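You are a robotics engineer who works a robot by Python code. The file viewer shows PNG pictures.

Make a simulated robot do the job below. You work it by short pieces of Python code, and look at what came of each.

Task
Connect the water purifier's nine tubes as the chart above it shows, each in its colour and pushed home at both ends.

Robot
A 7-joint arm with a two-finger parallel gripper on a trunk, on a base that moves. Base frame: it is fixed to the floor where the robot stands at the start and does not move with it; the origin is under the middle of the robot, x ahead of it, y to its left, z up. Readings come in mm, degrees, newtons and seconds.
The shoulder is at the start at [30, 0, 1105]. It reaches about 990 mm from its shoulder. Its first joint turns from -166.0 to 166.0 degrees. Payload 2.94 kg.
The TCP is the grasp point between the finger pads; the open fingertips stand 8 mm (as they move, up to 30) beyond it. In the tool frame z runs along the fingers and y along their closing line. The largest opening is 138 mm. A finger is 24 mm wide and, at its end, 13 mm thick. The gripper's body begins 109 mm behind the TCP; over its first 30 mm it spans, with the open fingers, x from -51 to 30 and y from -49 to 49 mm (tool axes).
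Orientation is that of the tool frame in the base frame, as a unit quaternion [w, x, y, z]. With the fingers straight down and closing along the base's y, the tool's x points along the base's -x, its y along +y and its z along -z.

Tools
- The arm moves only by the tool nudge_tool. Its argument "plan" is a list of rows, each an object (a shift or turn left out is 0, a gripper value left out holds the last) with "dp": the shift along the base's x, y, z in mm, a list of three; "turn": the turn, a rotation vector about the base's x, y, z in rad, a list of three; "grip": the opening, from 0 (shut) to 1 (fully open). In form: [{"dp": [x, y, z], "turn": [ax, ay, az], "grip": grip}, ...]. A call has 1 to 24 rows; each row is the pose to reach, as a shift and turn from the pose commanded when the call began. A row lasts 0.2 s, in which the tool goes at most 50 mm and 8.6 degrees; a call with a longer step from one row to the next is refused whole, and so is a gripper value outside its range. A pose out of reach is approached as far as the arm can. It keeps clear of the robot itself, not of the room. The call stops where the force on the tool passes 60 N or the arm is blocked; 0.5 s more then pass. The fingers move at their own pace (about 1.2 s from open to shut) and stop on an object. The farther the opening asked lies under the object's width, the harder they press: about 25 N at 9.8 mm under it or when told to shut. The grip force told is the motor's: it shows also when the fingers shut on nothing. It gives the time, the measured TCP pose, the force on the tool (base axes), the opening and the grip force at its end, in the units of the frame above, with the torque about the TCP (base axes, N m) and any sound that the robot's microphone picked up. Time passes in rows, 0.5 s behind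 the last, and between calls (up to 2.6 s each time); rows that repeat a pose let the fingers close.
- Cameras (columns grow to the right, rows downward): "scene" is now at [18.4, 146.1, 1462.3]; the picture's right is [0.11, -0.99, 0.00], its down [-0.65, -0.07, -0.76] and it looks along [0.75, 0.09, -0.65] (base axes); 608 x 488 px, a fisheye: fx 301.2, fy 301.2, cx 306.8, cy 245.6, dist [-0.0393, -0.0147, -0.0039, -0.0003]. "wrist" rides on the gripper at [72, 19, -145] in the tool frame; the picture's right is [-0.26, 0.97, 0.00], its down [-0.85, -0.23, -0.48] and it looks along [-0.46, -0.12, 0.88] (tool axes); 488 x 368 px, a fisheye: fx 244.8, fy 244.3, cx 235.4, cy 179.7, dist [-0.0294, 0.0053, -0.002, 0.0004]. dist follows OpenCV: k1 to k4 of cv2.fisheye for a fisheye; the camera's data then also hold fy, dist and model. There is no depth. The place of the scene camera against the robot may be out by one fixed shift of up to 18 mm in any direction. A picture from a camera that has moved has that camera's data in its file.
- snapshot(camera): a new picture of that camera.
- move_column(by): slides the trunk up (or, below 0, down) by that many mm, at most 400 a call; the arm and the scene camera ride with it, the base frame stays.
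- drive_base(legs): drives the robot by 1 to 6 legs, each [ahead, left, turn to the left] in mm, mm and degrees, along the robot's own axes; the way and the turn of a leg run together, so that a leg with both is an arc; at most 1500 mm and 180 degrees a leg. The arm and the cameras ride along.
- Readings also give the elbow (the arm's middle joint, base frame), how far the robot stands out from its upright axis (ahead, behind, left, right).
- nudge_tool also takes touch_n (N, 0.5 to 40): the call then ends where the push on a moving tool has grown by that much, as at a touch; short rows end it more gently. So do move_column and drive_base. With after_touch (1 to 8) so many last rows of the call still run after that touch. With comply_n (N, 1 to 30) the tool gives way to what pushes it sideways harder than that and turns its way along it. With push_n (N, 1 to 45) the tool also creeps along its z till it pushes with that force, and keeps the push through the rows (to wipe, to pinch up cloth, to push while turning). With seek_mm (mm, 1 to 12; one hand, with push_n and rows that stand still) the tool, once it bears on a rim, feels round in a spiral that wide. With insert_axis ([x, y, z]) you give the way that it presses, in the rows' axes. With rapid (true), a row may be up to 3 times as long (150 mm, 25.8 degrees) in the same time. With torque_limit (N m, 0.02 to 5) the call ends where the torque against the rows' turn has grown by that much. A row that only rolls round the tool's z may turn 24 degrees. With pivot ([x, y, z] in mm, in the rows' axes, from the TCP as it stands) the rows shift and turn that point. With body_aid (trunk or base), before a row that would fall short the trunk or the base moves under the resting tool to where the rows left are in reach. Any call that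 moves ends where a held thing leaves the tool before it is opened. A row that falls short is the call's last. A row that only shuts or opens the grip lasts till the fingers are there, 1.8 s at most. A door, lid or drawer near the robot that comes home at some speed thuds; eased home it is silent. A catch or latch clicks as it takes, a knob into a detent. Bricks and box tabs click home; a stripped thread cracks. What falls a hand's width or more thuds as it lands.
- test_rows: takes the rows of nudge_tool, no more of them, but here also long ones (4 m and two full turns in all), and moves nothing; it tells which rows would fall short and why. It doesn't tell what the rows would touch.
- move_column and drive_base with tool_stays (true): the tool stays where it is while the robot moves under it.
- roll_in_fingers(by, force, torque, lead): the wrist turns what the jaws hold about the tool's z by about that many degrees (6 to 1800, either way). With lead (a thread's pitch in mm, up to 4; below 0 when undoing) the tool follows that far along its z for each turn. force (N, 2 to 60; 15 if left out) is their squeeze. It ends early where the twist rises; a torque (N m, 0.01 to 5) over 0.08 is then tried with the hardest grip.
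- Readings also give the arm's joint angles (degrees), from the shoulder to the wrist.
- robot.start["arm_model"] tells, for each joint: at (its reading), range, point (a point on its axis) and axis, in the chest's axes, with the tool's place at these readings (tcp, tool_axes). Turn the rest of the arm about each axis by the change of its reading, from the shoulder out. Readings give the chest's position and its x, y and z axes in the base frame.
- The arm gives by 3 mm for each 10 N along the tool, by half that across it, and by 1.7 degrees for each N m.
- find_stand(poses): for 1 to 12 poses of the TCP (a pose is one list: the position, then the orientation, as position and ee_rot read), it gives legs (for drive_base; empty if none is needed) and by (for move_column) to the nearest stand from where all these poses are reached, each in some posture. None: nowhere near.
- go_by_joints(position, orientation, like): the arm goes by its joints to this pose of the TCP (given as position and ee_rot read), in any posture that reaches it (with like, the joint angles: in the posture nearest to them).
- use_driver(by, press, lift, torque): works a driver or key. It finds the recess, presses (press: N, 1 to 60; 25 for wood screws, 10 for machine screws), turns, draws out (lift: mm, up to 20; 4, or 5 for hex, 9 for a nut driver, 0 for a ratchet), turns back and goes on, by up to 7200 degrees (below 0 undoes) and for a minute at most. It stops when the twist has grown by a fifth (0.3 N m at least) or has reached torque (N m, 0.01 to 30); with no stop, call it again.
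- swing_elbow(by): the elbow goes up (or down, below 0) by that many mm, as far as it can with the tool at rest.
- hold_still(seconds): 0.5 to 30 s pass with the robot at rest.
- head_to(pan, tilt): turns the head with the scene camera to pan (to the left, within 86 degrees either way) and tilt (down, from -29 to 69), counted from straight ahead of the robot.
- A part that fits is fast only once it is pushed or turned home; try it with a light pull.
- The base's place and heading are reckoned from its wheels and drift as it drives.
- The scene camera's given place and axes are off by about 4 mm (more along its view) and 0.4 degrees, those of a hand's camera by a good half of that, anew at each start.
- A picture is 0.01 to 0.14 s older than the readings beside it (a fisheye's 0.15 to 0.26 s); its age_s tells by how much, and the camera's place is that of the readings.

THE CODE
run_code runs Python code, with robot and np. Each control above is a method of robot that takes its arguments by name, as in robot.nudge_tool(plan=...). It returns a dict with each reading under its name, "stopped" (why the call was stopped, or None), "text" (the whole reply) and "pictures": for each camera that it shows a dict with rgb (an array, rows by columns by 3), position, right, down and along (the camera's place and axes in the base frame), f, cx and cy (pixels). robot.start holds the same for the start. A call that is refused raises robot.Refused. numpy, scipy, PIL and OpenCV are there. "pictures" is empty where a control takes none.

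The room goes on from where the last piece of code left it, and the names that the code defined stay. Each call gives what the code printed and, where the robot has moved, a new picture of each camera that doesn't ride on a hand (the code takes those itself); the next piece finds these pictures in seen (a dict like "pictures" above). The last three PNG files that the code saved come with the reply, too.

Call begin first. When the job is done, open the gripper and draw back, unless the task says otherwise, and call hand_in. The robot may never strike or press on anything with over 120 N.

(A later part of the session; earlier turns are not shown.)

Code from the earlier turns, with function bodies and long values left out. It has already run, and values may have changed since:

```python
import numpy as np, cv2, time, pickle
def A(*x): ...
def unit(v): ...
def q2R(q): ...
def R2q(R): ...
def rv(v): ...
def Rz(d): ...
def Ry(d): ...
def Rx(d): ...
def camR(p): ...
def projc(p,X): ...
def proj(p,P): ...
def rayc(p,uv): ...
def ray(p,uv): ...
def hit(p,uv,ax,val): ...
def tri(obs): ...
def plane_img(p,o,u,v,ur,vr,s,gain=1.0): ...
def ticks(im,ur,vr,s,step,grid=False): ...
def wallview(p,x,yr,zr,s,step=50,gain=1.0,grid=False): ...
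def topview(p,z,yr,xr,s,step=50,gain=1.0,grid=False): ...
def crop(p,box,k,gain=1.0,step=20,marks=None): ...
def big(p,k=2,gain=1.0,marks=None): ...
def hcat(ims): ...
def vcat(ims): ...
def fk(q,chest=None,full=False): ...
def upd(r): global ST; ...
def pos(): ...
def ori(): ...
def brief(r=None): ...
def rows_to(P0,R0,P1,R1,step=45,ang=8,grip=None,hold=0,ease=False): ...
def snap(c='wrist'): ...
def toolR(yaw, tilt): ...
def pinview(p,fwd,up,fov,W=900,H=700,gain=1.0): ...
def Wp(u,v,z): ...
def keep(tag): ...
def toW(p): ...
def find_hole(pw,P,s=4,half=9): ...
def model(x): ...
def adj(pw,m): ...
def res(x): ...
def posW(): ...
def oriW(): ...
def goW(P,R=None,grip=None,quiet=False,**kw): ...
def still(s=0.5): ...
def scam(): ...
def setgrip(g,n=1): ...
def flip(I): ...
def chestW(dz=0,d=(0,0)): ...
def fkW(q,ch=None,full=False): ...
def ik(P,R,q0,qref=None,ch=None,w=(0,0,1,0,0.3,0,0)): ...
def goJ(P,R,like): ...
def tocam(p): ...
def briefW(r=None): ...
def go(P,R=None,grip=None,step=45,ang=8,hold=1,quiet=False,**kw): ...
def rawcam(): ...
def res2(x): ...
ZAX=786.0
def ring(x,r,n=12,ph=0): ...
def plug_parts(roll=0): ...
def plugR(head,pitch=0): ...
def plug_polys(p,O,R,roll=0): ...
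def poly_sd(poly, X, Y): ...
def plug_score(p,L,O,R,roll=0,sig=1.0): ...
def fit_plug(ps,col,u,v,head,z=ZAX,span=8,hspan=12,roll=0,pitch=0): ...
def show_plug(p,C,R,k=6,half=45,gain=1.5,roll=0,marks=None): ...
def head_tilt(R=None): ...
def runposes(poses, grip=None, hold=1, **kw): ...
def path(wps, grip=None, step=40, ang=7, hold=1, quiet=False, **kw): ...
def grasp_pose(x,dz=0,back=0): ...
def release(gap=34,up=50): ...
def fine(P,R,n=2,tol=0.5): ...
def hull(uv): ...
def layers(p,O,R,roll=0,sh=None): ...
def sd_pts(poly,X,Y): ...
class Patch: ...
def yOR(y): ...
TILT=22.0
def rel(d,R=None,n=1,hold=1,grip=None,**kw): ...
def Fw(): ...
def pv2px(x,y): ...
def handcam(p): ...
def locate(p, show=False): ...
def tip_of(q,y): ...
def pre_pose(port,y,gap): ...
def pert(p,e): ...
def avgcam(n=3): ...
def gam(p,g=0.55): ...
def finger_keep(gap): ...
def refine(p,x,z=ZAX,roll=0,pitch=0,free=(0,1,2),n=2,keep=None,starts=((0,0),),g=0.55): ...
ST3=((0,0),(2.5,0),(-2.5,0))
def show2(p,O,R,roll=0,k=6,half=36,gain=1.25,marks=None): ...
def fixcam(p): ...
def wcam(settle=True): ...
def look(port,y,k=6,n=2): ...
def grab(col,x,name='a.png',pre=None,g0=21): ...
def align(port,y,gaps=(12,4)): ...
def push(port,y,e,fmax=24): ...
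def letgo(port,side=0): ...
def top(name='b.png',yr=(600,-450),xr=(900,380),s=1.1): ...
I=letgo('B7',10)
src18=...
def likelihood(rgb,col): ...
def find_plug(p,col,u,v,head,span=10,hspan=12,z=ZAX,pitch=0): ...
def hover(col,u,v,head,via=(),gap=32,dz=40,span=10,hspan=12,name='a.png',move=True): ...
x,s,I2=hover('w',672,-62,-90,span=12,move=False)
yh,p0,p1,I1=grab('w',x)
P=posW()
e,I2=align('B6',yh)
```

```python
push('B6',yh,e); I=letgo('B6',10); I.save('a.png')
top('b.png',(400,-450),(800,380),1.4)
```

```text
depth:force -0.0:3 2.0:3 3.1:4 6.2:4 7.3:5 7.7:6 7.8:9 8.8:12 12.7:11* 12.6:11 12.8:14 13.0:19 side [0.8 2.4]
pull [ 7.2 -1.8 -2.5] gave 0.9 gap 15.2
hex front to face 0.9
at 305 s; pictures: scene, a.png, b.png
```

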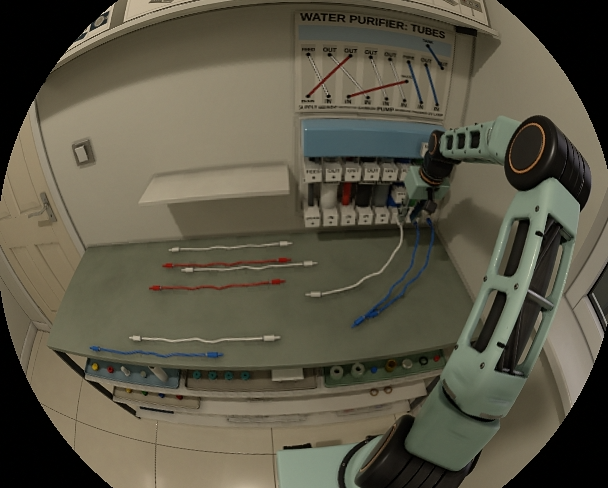

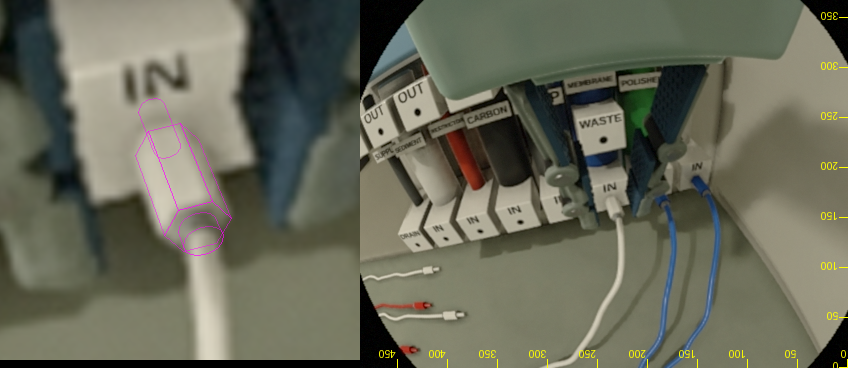

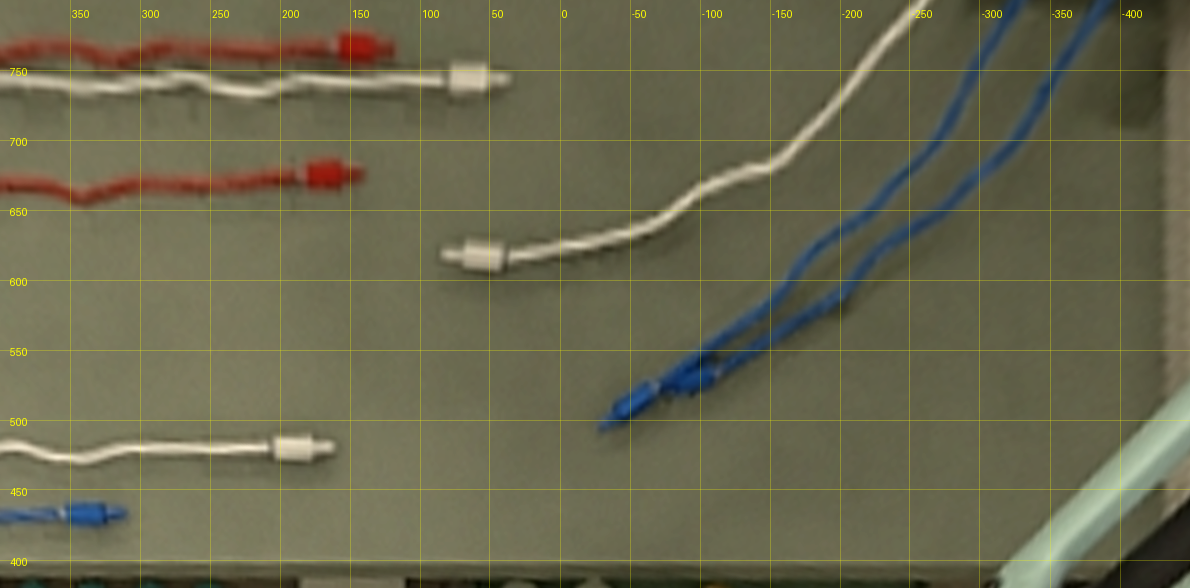

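```python
x,s,I0=hover('w',618,48,90,via=[(620,-120,1010,20,TILT),(600,0,930,85,TILT)],span=12)
yh,p0,p1,I1=grab('w',x,pre=I0)
P=posW()
path([(P[0]-5,P[1]-3,822,92,TILT),(570,15,822,108,TILT),(534,-15,820,122,TILT),(534,-15,813,122,TILT)],step=20,ang=6)
release()
x,s,I2=hover('w',481,183,-90,via=[(520,20,950,90,15),(500,100,950,0,8),(485,180,900,-90,TILT)],span=12)
hcat([I1,I2]).save('a.png')
```

```text
plug [615.8  49.4  86.4] score 0.34 res 5.8 t310 P [619.4  36.4 849.2] F [-0.4  0.2  0. ] gap 32.1 gf 0.0 q [42, 58, 52, 94, -28, 48, -77] el [342, -189, 1282] 
grab tries 2 open fit [12.2  0.4] F0 [-0.2 -0.2  0.1] z 811.0 t319 P [615.5  35.6 811.7] F [-0.2  0.4 -0.1] gap 15.5 gf 25.1 q [42, 61, 50, 96, -30, 42, -73] el [351, -198, 1267] 
  in hand [12.4  0.2] 7.6
t321 P [533.1 -13.  813.2] F [0.2 0.3 0. ] gap 15.5 gf 25.0 q [50, 63, 55, 100, -37, 57, -104] el [321, -237, 1255] 
plug [482.6 182.8 -89.1] score 0.45 res 7.5 t330 P [482.6 192.6 853.3] F [ 0.   0.2 -0.1] gap 31.7 gf 0.2 q [-28, 40, 11, 104, -30, 55, 149] el [313, 127, 1363]
at 330 s; pictures: scene
```

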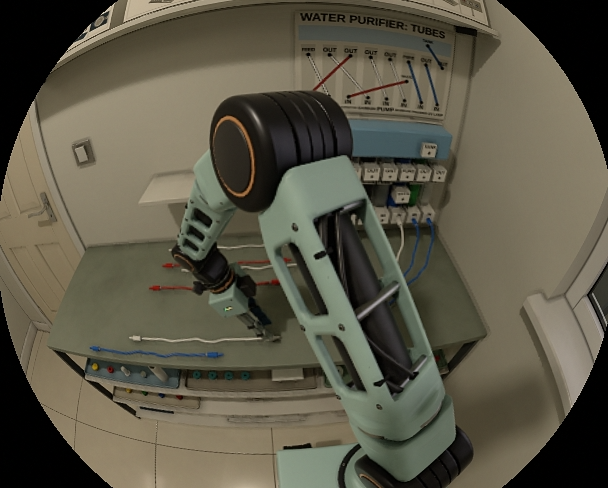

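```python
yh,p0,p1,I1=grab('w',x,pre=I2)
P=posW()
path([(P[0]+10,P[1]-10,860,-85,TILT),(590,50,915,-65,TILT),(630,-100,930,-45,TILT),(660,-170,932,-10,TILT),pre_pose('B5',yh,40)],step=25,ang=6)
e,I2=align('B5',yh)
hcat([I1,I2]).save('a.png')
```

```text
grab tries 1 open fit [12.5 -0.5] F0 [0.6 0.4 0.6] z 810.8 t336 P [482.4 196.8 810.6] F [-0.  -0.4 -0.1] gap 15.2 gf 24.8 q [-30, 45, 9, 103, -31, 51, 151] el [329, 145, 1337] 
  in hand [12.5  0.6] 8.2
t342 P [ 706.4 -174.4  926.9] F [ 0.7 -0.  -0.7] gap 15.2 gf 24.3 q [44, 44, 38, 90, -33, 35, 5] el [298, -174, 1350] 
B5 holes 5 corr [1.1 0.7 0.6] tip-port [-39.6   0.3  -2. ] dir [-0.3 -0.3] refit [0.4 0.3] 8.2 gap 15.2 F [0.  0.3 0. ]
B5 holes 4 corr [ 0.  -0.5  0.1] tip-port [-11.8  -0.1  -0.4] dir [-0.3  0. ] refit [0.4 0.7] 7.5 gap 15.2 F [ 0.1  0.  -0.4]
B5 holes 4 corr [ 0.   0.6 -0.1] tip-port [-4.5 -0.1 -0.2] dir [-0.3  0.1] refit [0.1 0.7] 7.5 gap 15.2 F [-0.1 -0.3  0. ]
at 345 s; pictures: scene, a.png
```

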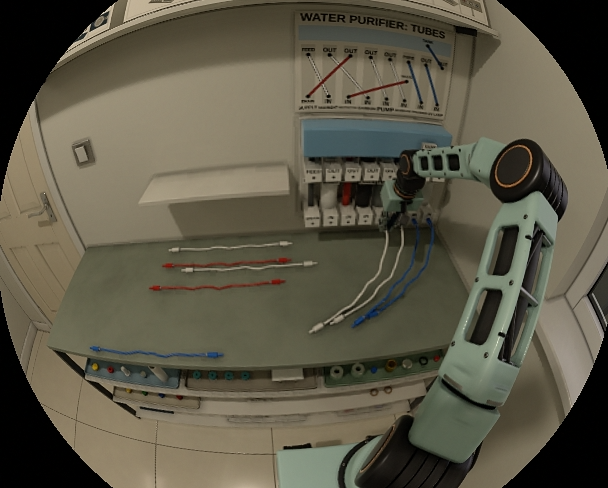

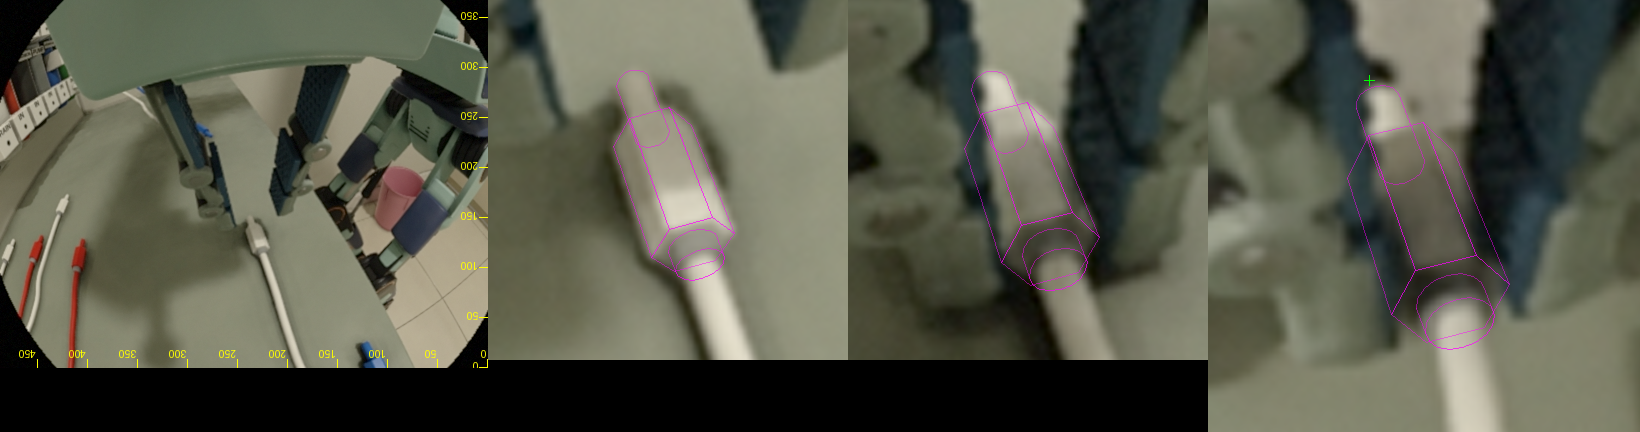

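```python
push('B5',yh,e); I=letgo('B5',10)
path([(640,0,1000,0,25),(640,130,930,0,40)],grip=0.3)
p=avgcam(2)
hcat([I,topview(gam(p,0.7),786,(400,-20),(920,620),1.8,50,1.2,True)]).save('a.png')
```

```text
depth:force -0.5:4 1.3:3 2.2:5 4.3:3 6.6:6 6.8:8 6.5:11 8.2:14 11.9:10* 12.4:11 11.7:17 13.6:19 side [0.8 1. ]
pull [ 7.2 -1.3 -3. ] gave 0.5 gap 15.2
hex front to face 0.9
t368 P [639.5 131.1 930.3] F [-0.9  0.6 -0.7] gap 41.8 gf 0.0 q [-7, 26, 14, 123, -113, 19, 125] el [274, 30, 1419]
at 368 s; pictures: scene, a.png
```

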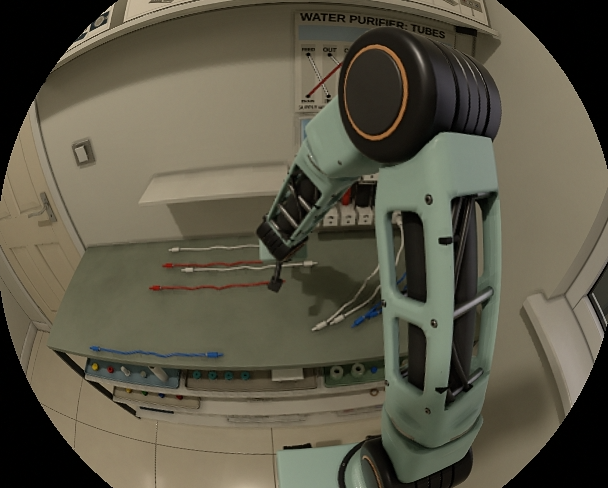

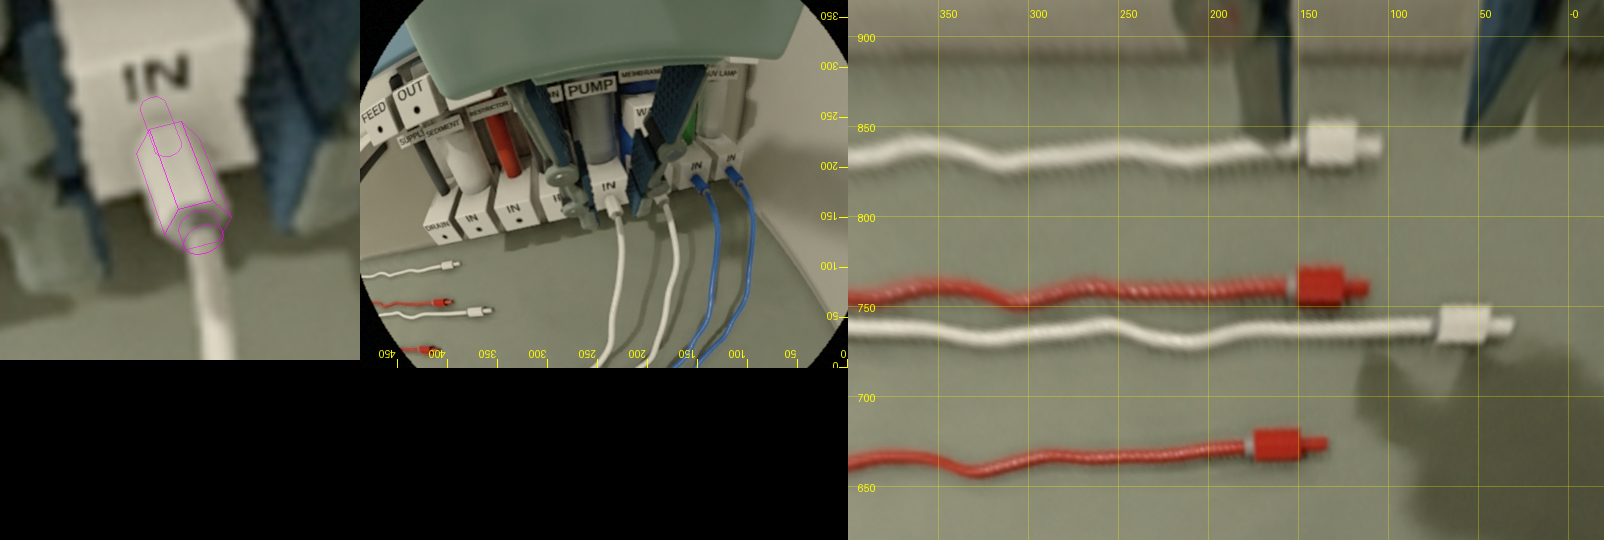

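```python
src19=r'''
def rake_pose(u,v,tilt,dz=1.5,head=0):
    t=np.radians(tilt); s=29.5*np.sin(t)-12*np.cos(t); d=Rz(head)[:,0]
    return (u-s*d[0],v-s*d[1],779.0+dz+29.5*np.cos(t)+12*np.sin(t),head,tilt)
'''
open('lib19.py','w').write(src19); exec(src19)
path([(680,100,900,0,28),rake_pose(753,90,28,30)],grip=0.02)
p=avgcam(2); I0=topview(gam(p,0.7),786,(250,-20),(820,620),2,50,1.2,True)
path([rake_pose(753,90,28,8)],step=10,quiet=True)
rel((0,0,-11),n=6,hold=0,touch_n=2); briefW(); rel((0,0,1.5),hold=0)
rel((-125,0,0),n=12,hold=1); briefW()
rel((10,0,10),hold=0); rel((30,0,70),n=2)
p=avgcam(2); I1=topview(gam(p,0.7),786,(400,-20),(800,540),2,50,1.2,True)
hcat([I0,I1]).save('a.png')
```

```text
t370 P [749.3  89.9 841.5] F [ 0.9 -0.8  0.2] gap 1.7 gf 0.1 q [6, 49, 21, 93, -61, 21, 59] el [383, -19, 1316] 
t374 P [750.7  89.3 809.2] F [ 0.7 -0.6  1. ] gap 1.7 gf 0.0 q [3, 52, 17, 92, -63, 17, 63] el [395, -3, 1302] ["stopped in row 6: the force on the tool changed by as much as was asked; the commanded pose now lies on the row's line, as far along as the tool got"]
t377 P [625.3  89.2 809.8] F [0.8 0.4 0.7] gap 1.7 gf 0.1 q [-37, 44, -29, 119, -58, -13, 80] el [317, 149, 1345]
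at 379 s; pictures: scene, a.png
```

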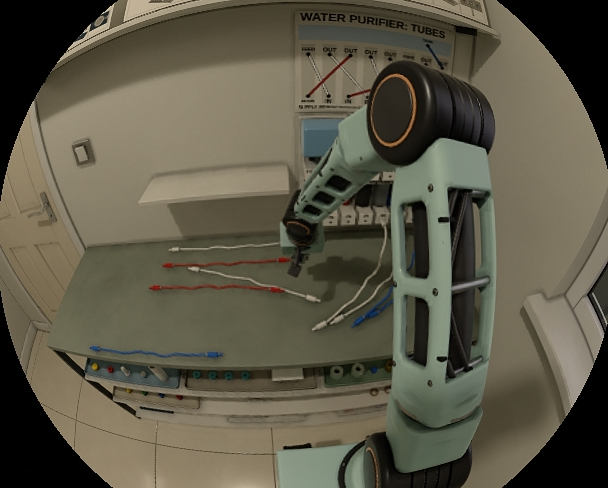

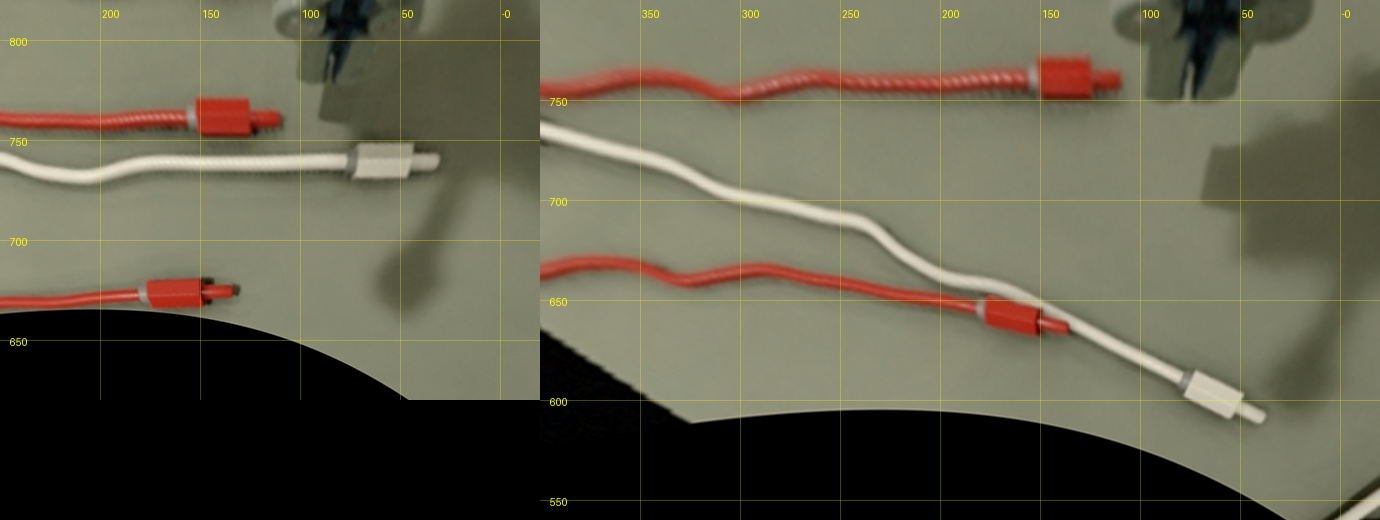

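```python
briefW()
path([(620,90,930,-10,12)],grip=32/138)
x,s,I2=hover('w',603,63,-114,via=[(610,80,900,-90,TILT)],span=10)
```

```text
t379 P [664.4  88.3 891.5] F [ 0.2  0.  -0.1] gap 1.7 gf 0.1 q [4, 34, 18, 112, -62, 16, 66] el [315, -5, 1389] 
t380 P [620.6  92.3 928. ] F [-0.5  0.1 -0.3] gap 31.4 gf 0.1 q [15, 33, 35, 104, -36, 42, 49] el [311, -38, 1391] 
plug [ 603.2   64.5 -116.3] score 0.43 res 5.9 t385 P [608.7  73.  853.3] F [-0.1  0.   0.3] gap 31.4 gf 0.1 q [-12, 51, 7, 81, -24, 66, 144] el [383, 64, 1309]
at 385 s; pictures: scene, a.png
```

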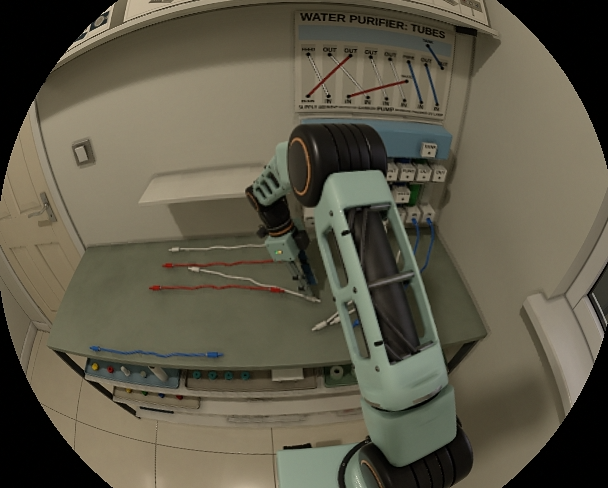

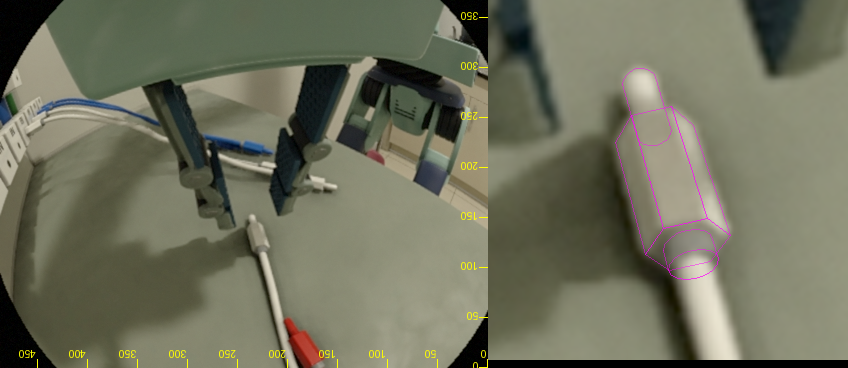

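```python
yh,p0,p1,I1=grab('w',x)
P=posW()
path([(P[0],P[1],870,-114,TILT),(610,100,1000,-105,TILT),(620,80,1110,-95,TILT),(660,-70,1110,-55,TILT)],step=25,ang=5,hold=3)
still(1.0); s=scam(); I3=crop(s,(220,150,480,370),2,1.3)
hcat([I1,I3]).save('a.png')
```

```text
grab tries 2 open fit [12.6  0.6] F0 [-0.2 -0.1  0.5] z 811.1 t393 P [608.3  75.9 810.8] F [-0.2  0.3 -0.2] gap 15.1 gf 24.7 q [-12, 56, 7, 79, -24, 64, 148] el [402, 70, 1284] 
  in hand [12.4  0.5] 11.5
t399 P [ 659.4  -69.  1109.2] F [ 0.8 -0.2 -0.7] gap 15.1 gf 25.0 q [10, 22, 16, 85, -27, 64, 69] el [255, -20, 1427]
at 400 s; pictures: scene, a.png
```

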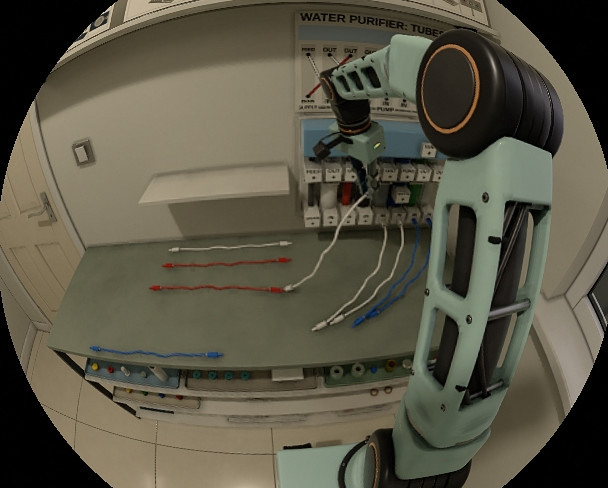

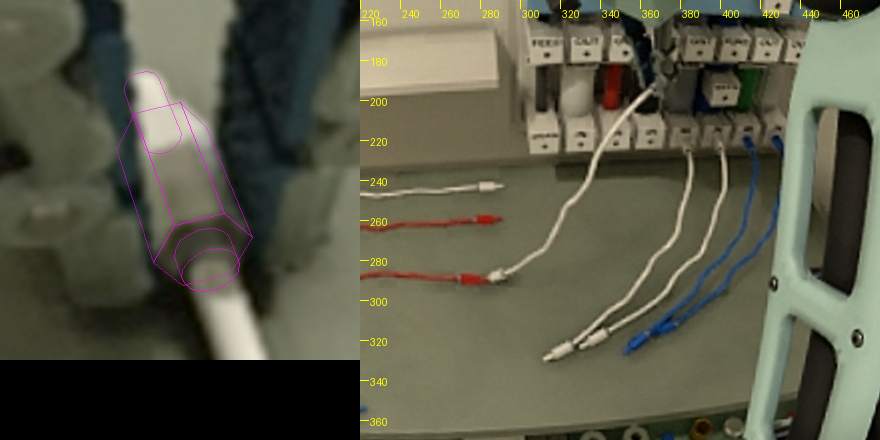

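```python
path([(640,-50,1170,-55,TILT),(600,-10,1170,-50,TILT)],step=15,ang=5,hold=3)
still(2.0); s=scam(); crop(s,(220,120,480,370),3,1.3).save('a.png')
```

```text
t402 P [ 599.5   -9.7 1170.4] F [-0.4 -0.4 -0.2] gap 15.1 gf 24.9 q [7, 11, 18, 90, -24, 70, 67] el [192, -3, 1457]
at 405 s; pictures: scene, a.png
```

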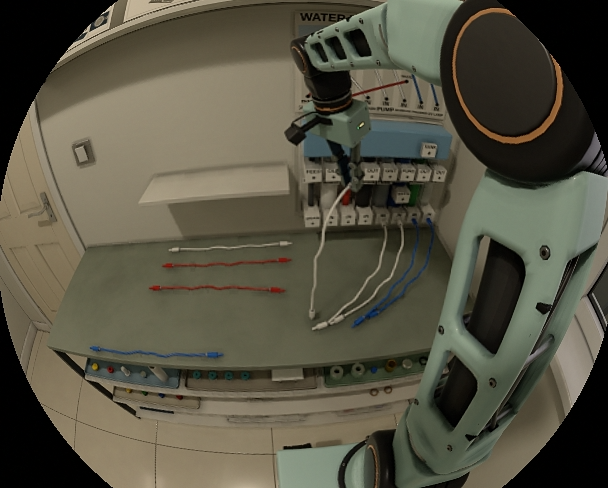

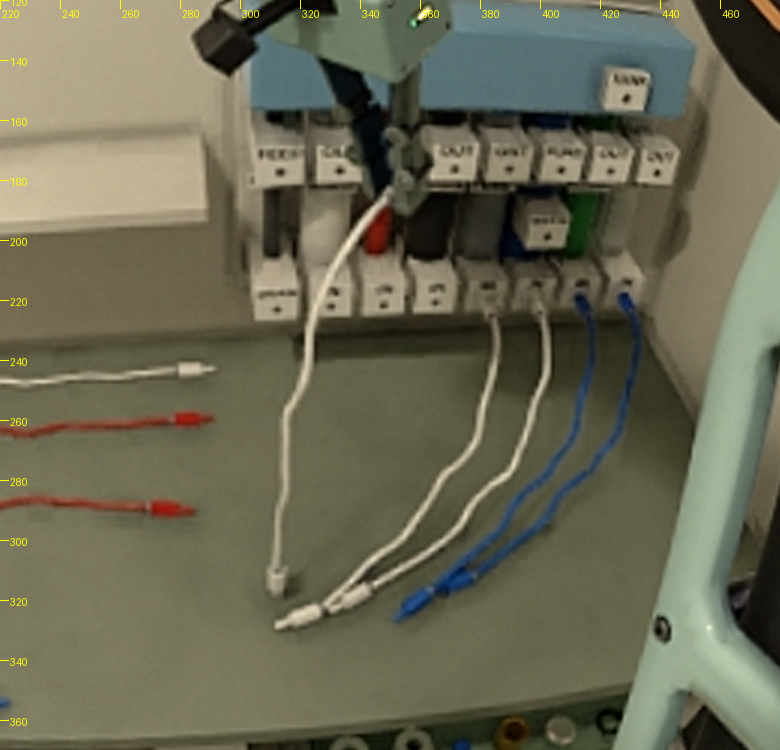

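```python
SOFF=A(0,0,0)
d=ray(s,(312,318)); n=Rz(-50)[:,1]; t=((posW()-s['position'])@n)/(d@n); tail=s['position']+t*d; print(tail)
path([(570,50,1170,-50,TILT)],step=12,hold=3,quiet=True); still(1.0)
path([(575,45,1130,-50,TILT),(610,0,1090,-45,TILT),(650,-60,1010,-35,TILT),(670,-110,945,-10,TILT),pre_pose('B4',yh,40)],step=15,ang=5)
e,I2=align('B4',yh)
I2.save('a.png')
```

```text
[529.84  73.16 792.35]
t415 P [ 709.8 -119.9  929.1] F [-0.9  0.8 -0.6] gap 15.1 gf 24.6 q [36, 41, 33, 93, -30, 33, 10] el [307, -139, 1364] 
B4 holes 4 corr [ 0.3  0.1 -0.2] tip-port [-38.1   0.5  -0.9] dir [-0.4 -0.4] refit [0.3 0.3] 7.3 gap 15.1 F [-0.   0.2 -0.3]
B4 holes 4 corr [ 0.6  0.2 -0.3] tip-port [-11.6   0.5   0.3] dir [-0.2  0. ] refit [0.2 0.6] 7.4 gap 15.1 F [-0.1  0.2 -0.1]
B4 holes 4 corr [ 0.2  0.4 -0.4] tip-port [-4.6  0.1  0.2] dir [-0.2  0. ] refit [0.1 0.6] 6.8 gap 15.1 F [-0.2  0.  -0.2]
at 418 s; pictures: scene, a.png
```

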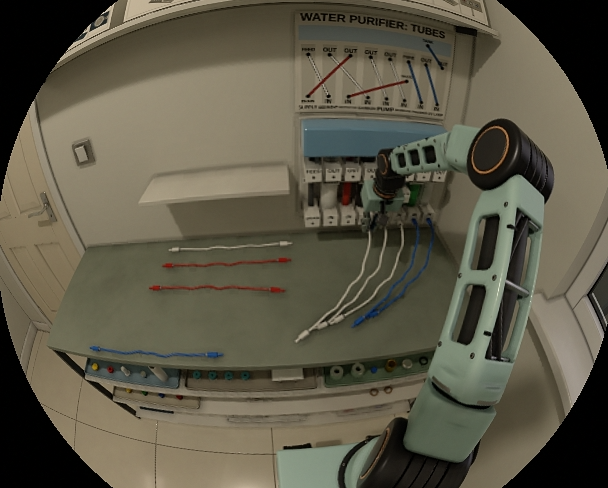

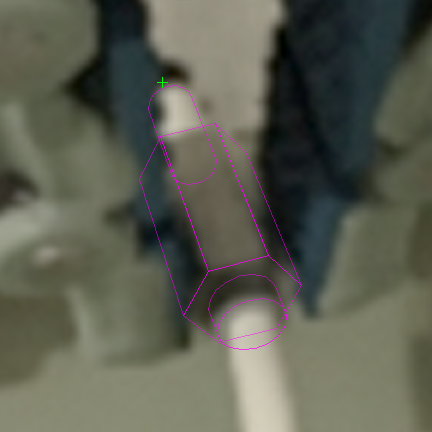

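```python
push('B4',yh,e); I=letgo('B4',10)
x,s,I2=hover('r',643,165,-99,via=[(620,0,1000,-20,TILT),(630,150,920,-90,TILT)],span=10)
hcat([I,I2]).save('a.png')
```

```text
depth:force 0.4:4 3.6:3 6.9:3 6.1:4 6.6:6 9.7:9 8.3:12 10.4:14 12.8:11* 13.0:14 13.1:16 15.5:20 side [0.6 2.6]
pull [ 8.  -0.6 -1.1] gave 1.9 gap 15.1
hex front to face 1.7
plug [642.6 163.9 -99.3] score 0.25 res 5.8 t442 P [644.8 174.9 850.7] F [-0.2 -0.1  0. ] gap 31.8 gf 0.0 q [-20, 58, 10, 65, -27, 73, 138] el [391, 120, 1263]
at 442 s; pictures: scene, a.png
```

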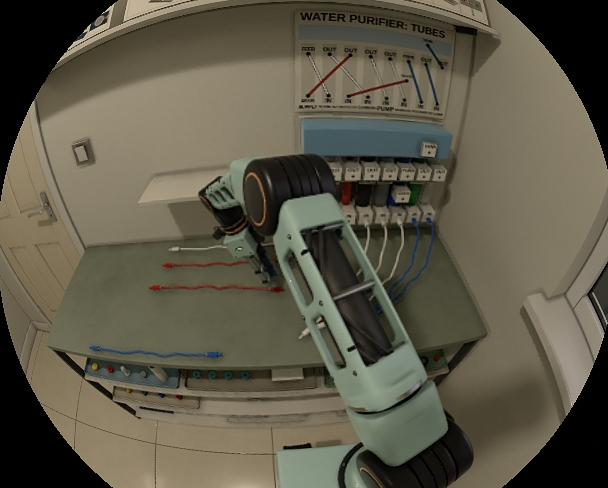

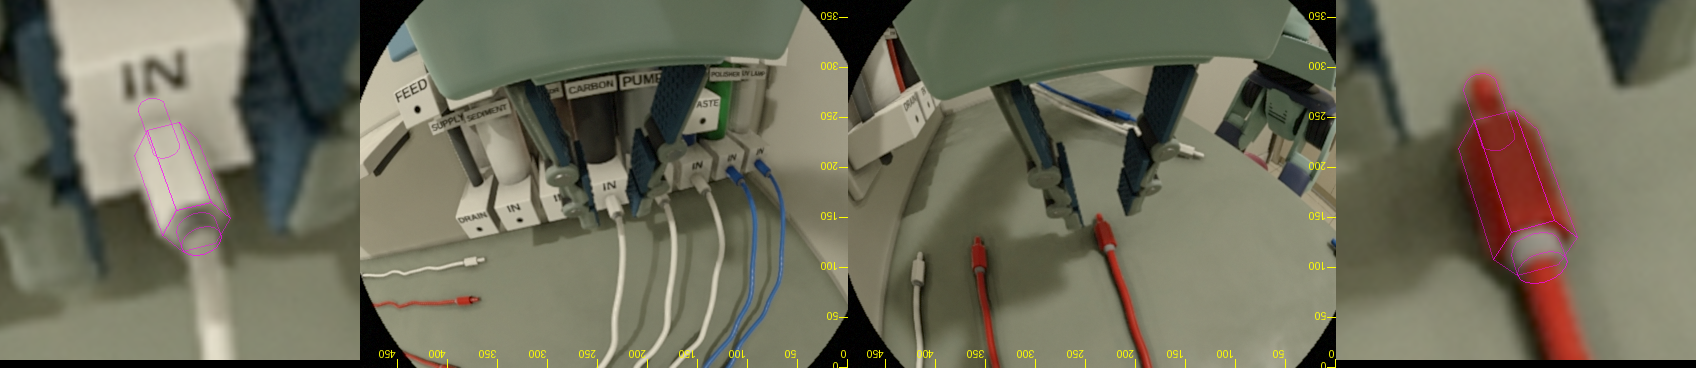

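```python
yh,p0,p1,I1=grab('r',x)
P=posW()
path([(P[0]-5,P[1]-10,860,-99,TILT),(540,100,925,-85,TILT),(540,-20,935,-55,TILT),(630,-62,932,-10,TILT),pre_pose('B3',yh,40)],step=25,ang=6)
e,I2=align('B3',yh)
hcat([I1,I2]).save('a.png')
```

```text
grab tries 2 open fit [12.7  0.6] F0 [0.1 0.3 0.1] z 811.1 t450 P [643.9 177.6 810.9] F [-0.6  0.1 -0. ] gap 15.2 gf 25.2 q [-21, 62, 9, 65, -27, 69, 139] el [399, 126, 1245] 
  in hand [12.   0.8] 7.7
t457 P [707.  -64.8 928.7] F [-0.  -0.2  0.2] gap 15.2 gf 25.0 q [31, 39, 33, 96, -34, 31, 18] el [309, -111, 1368] 
B3 holes 3 corr [ 0.5  0.9 -0.3] tip-port [-40.9   1.7  -0.7] dir [0.  0.2] refit [1. 0.] 7.0 gap 15.2 F [-0.1  0.1 -0.3]
B3 holes 3 corr [-0.6  0.  -0.7] tip-port [-12.   -0.2  -0.5] dir [ 0. -0.] refit [0.9 0.1] 7.7 gap 15.2 F [ 0.3  0.2 -0.7]
B3 holes 3 corr [ 0.1  0.8 -0.2] tip-port [-3.5 -0.2  0.4] dir [ 0. -0.] refit [0.6 0.3] 7.2 gap 15.2 F [-0.  -0.3 -0.3]
at 460 s; pictures: scene, a.png
```

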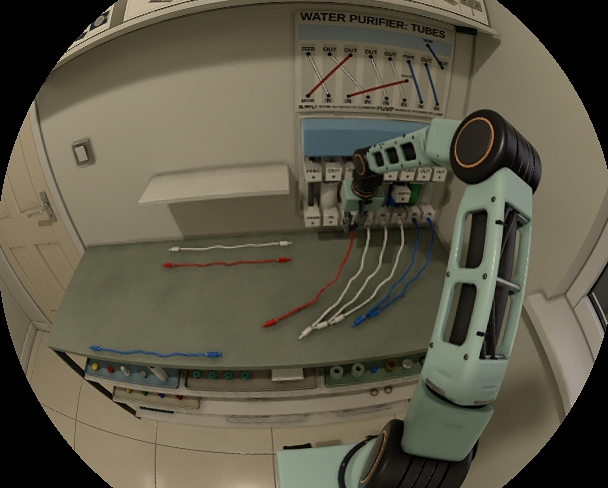

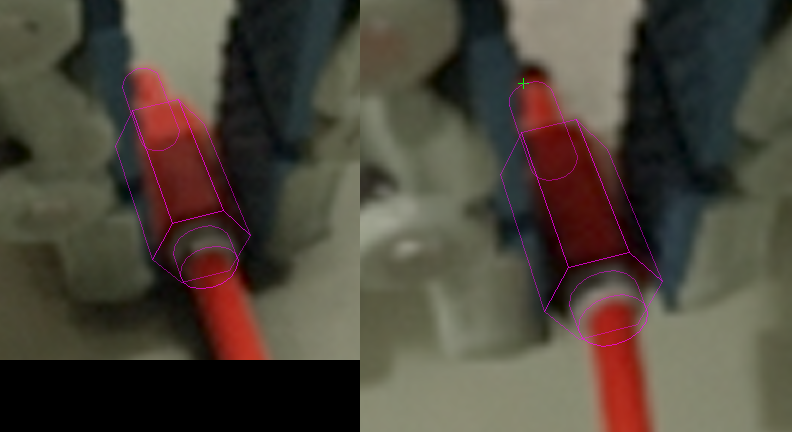

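```python
push('B3',yh,e); I=letgo('B3',10)
path([(640,100,990,0,25),(700,225,880,0,30),rake_pose(777,235,30,30)],grip=0.02)
path([rake_pose(777,235,30,8)],step=10,quiet=True)
rel((0,0,-11),n=6,hold=0,touch_n=2); briefW(); rel((0,0,1.5),hold=0)
z0=posW()[2]-rake_pose(777,235,30,0)[2]
path([rake_pose(700,235,24,z0),rake_pose(600,235,15,z0)],step=10)
rel((8,0,10),hold=0); rel((30,0,70),n=2)
p=avgcam(2); I1=topview(gam(p,0.7),786,(500,-20),(880,480),1.5,50,1.2,True)
hcat([I,I1]).save('a.png')
```

```text
depth:force -1.8:5 0.2:3 2.2:5 4.6:4 4.7:7 6.4:8 7.8:12 8.1:15 11.8:12* 12.1:14 12.4:17 side [0.5 2.4]
pull [ 7.7  1.  -1.7] gave 0.8 gap 15.2
hex front to face 0.9
t482 P [772.3 235.5 841.6] F [ 0.6 -0.1  1.3] gap 1.5 gf 0.1 q [-12, 56, 18, 77, -56, 30, 64] el [398, 75, 1280] 
t485 P [772.2 235.2 808.2] F [-0.  -0.7  0.1] gap 1.5 gf 0.1 q [-14, 59, 16, 77, -60, 27, 69] el [402, 87, 1262] ["stopped in row 6: the force on the tool changed by as much as was asked; the commanded pose now lies on the row's line, as far along as the tool got"]
t490 P [604.6 235.9 811.6] F [0.7 0.5 0.7] gap 1.5 gf 0.0 q [-10, 46, 24, 102, -51, 30, 69] el [364, 63, 1335]
at 492 s; pictures: scene, a.png
```

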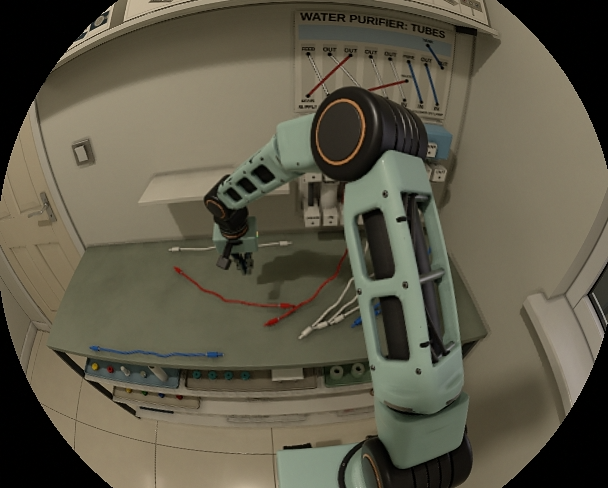

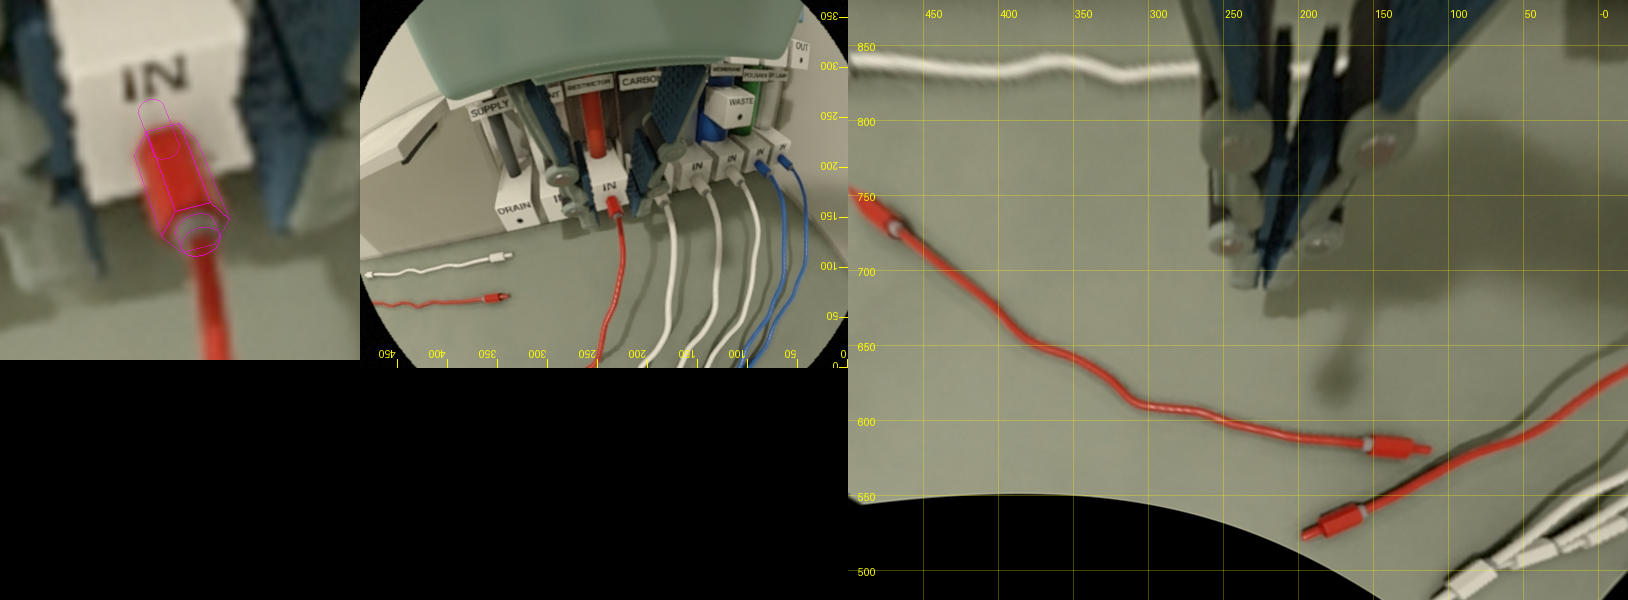

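```python
path([(720,235,860,0,32),rake_pose(780,235,45,28),rake_pose(854,235,45,24)],step=20,ang=4,grip=0.02)
p=avgcam(2); I0=topview(gam(p,0.7),786,(330,100),(900,720),2,50,1.2,True)
path([rake_pose(854,235,45,7)],step=10,quiet=True)
rel((0,0,-11),n=6,hold=0,touch_n=2); briefW(); rel((0,0,1.5),hold=0)
z0=posW()[2]-rake_pose(854,235,45,0)[2]; print(z0)
if z0>3: raise RuntimeError('early touch')
path([rake_pose(800,235,45,z0+0.3),rake_pose(740,235,30,z0+0.5),rake_pose(655,235,18,z0+0.5)],step=10,ang=3)
rel((8,0,10),hold=0); rel((20,0,70),n=2)
p=avgcam(2); I1=topview(gam(p,0.7),786,(500,-20),(880,480),1.5,50,1.2,True)
hcat([I0,I1]).save('a.png')
```

```text
t496 P [840.5 235.5 831.2] F [ 0.4 -0.1  0.5] gap 1.5 gf 0.1 q [-25, 62, -4, 73, -76, 14, 95] el [395, 140, 1243] 
t499 P [843.3 234.1 807.9] F [0.5 0.5 0.8] gap 1.5 gf 0.1 q [-27, 65, -7, 71, -78, 12, 100] el [395, 150, 1226] ["stopped in row 6: the force on the tool changed by as much as was asked; the commanded pose now lies on the row's line, as far along as the tool got"]
0.7550685807583477
t504 P [656.9 234.9 811.9] F [ 0.6  0.3 -0.4] gap 1.5 gf 0.0 q [-11, 50, 22, 93, -49, 31, 64] el [379, 65, 1311]
at 506 s; pictures: scene, a.png
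```

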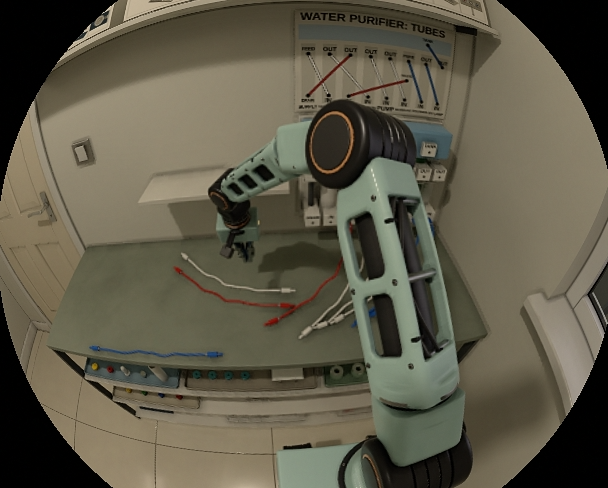

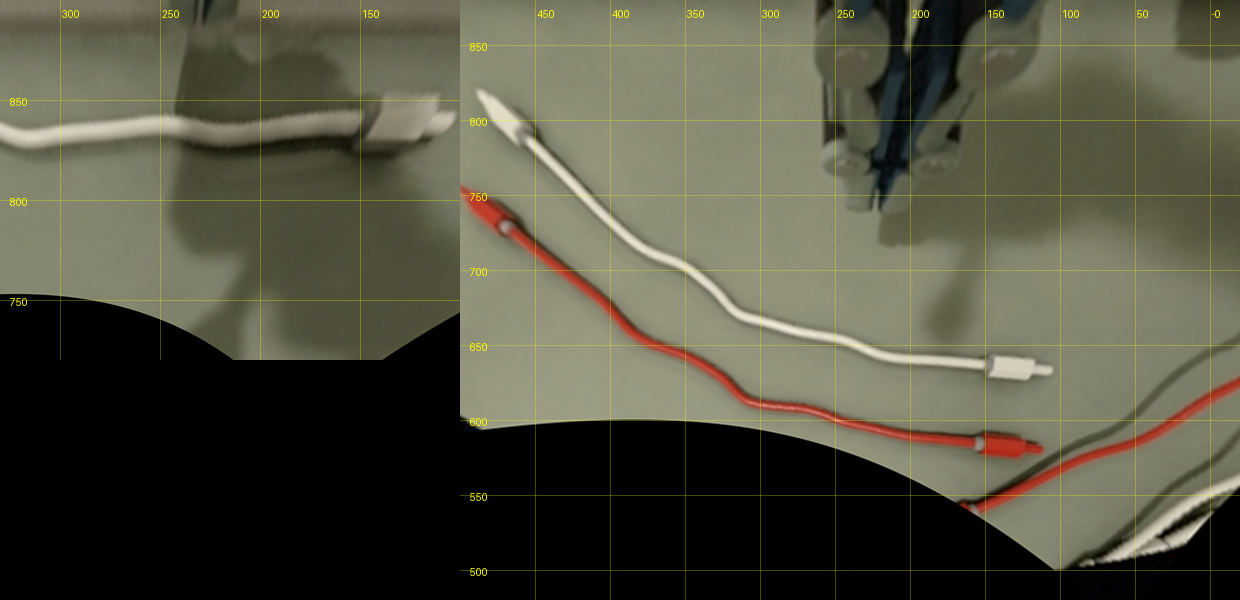

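```python
x,s,I0=hover('w',635,133,-94,via=[(640,170,920,-50,18),(632,150,900,-90,TILT)],span=8)
if s<0.25: raise RuntimeError('score')
yh,p0,p1,I1=grab('w',x,pre=I0)
P=posW()
path([(P[0],P[1]-10,860,-92,TILT),(640,40,925,-75,TILT),(650,-5,935,-45,TILT),(670,-12,932,-10,TILT),pre_pose('B2',yh,40)],step=25,ang=6)
e,I2=align('B2',yh)
hcat([I1,I2]).save('a.png')
```

```text
plug [636.7 131.4 -94.8] score 0.36 res 6.7 t510 P [636.8 147.3 851.9] F [ 0.   0.3 -0.2] gap 31.7 gf 0.0 q [-20, 54, 7, 75, -27, 66, 133] el [382, 108, 1292] 
grab tries 2 open fit [13.3  1. ] F0 [-0.3 -0.6  0.5] z 811.4 t519 P [635.4 146.6 811.5] F [0.2 0.2 0.3] gap 15.2 gf 24.8 q [-21, 58, 6, 73, -27, 63, 134] el [392, 117, 1269] 
  in hand [13.3  0.4] 10.8
t524 P [709.2 -11.9 929.1] F [-0.7  0.4  0.6] gap 15.2 gf 24.9 q [25, 38, 33, 97, -37, 32, 27] el [319, -86, 1371] 
B2 holes 2 corr [ 0.5  0.8 -0.3] tip-port [-38.2   1.5   1. ] dir [-0.1  0.1] refit [ 0.4 -0.1] 7.8 gap 15.2 F [-0.1 -0.3 -0.2]
B2 holes 2 corr [ 0.5  0.4 -0.4] tip-port [-12.3  -0.4  -0.2] dir [-0.1  0.1] refit [0.5 0.2] 8.1 gap 15.2 F [ 0.2  0.2 -0.4]
B2 holes 2 corr [0.8 0.5 0.1] tip-port [-3.7  0.4 -0.8] dir [-0.1  0.1] refit [0.5 0.3] 7.8 gap 15.2 F [-0.1  0.2  0. ]
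B2 holes 2 corr [0.4 0.6 0.8] tip-port [-3.7  0.3  0.1] dir [-0.1  0.1] refit [0.4 0.2] 7.6 gap 15.2 F [ 0.1 -0.1 -0.6]
at 528 s; pictures: scene, a.png
```

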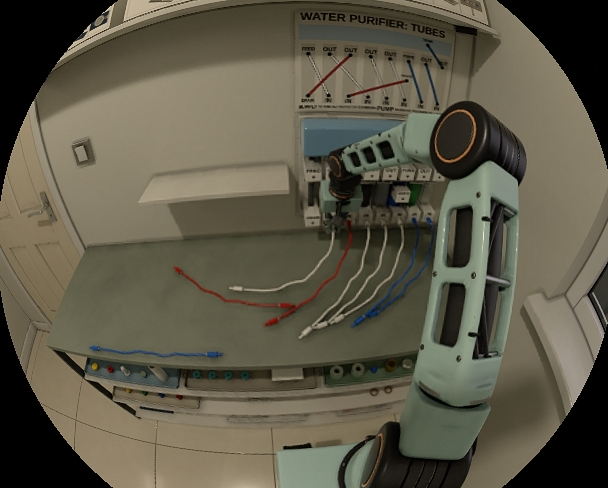

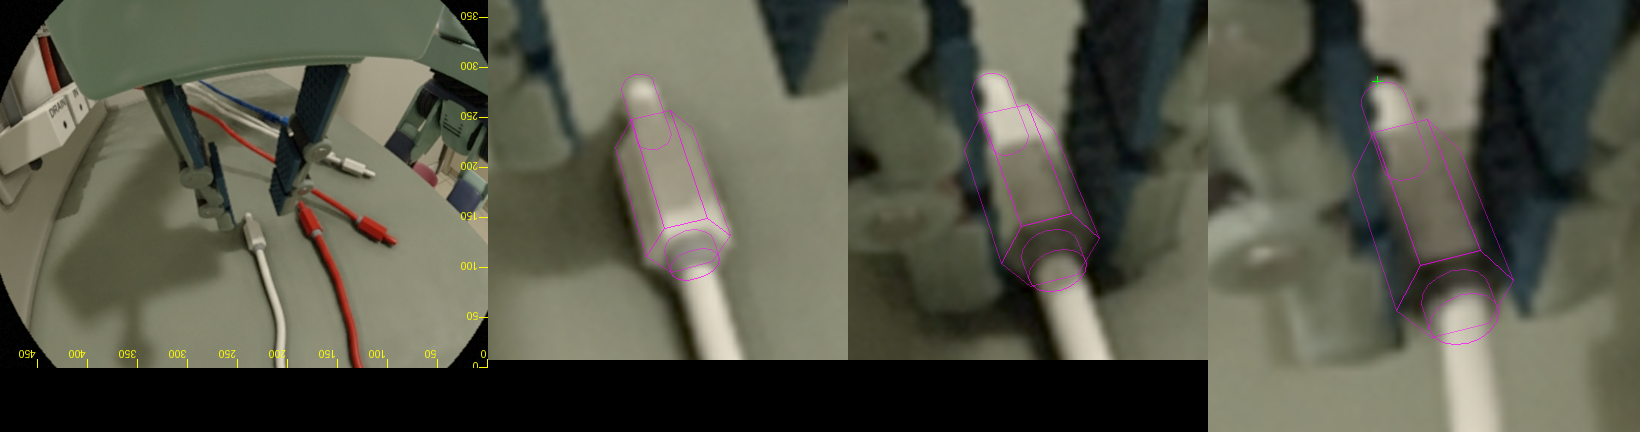

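```python
push('B2',yh,e); I=letgo('B2',0)
x,s,I2=hover('r',582,138,-95,via=[(620,20,1000,-15,TILT),(590,140,920,-90,TILT)],span=8,gap=28)
hcat([I,I2]).save('a.png')
```

```text
depth:force -1.7:5 2.2:4 4.0:3 5.8:4 6.0:6 6.7:9 9.2:11 9.7:14 12.1:11* 12.2:14 12.4:17 14.5:19 side [0.2 1. ]
pull [ 4.6 -0.3 -0.3] gave 1.7 gap 15.2
hex front to face 0.9
plug [582.7 139.3 -94.8] score 0.26 res 6.2 t552 P [581.9 149.9 849.9] F [-0.2  0.2 -0.4] gap 27.9 gf 0.1 q [-18, 48, 13, 87, -32, 62, 142] el [365, 97, 1325]
at 552 s; pictures: scene, a.png
```

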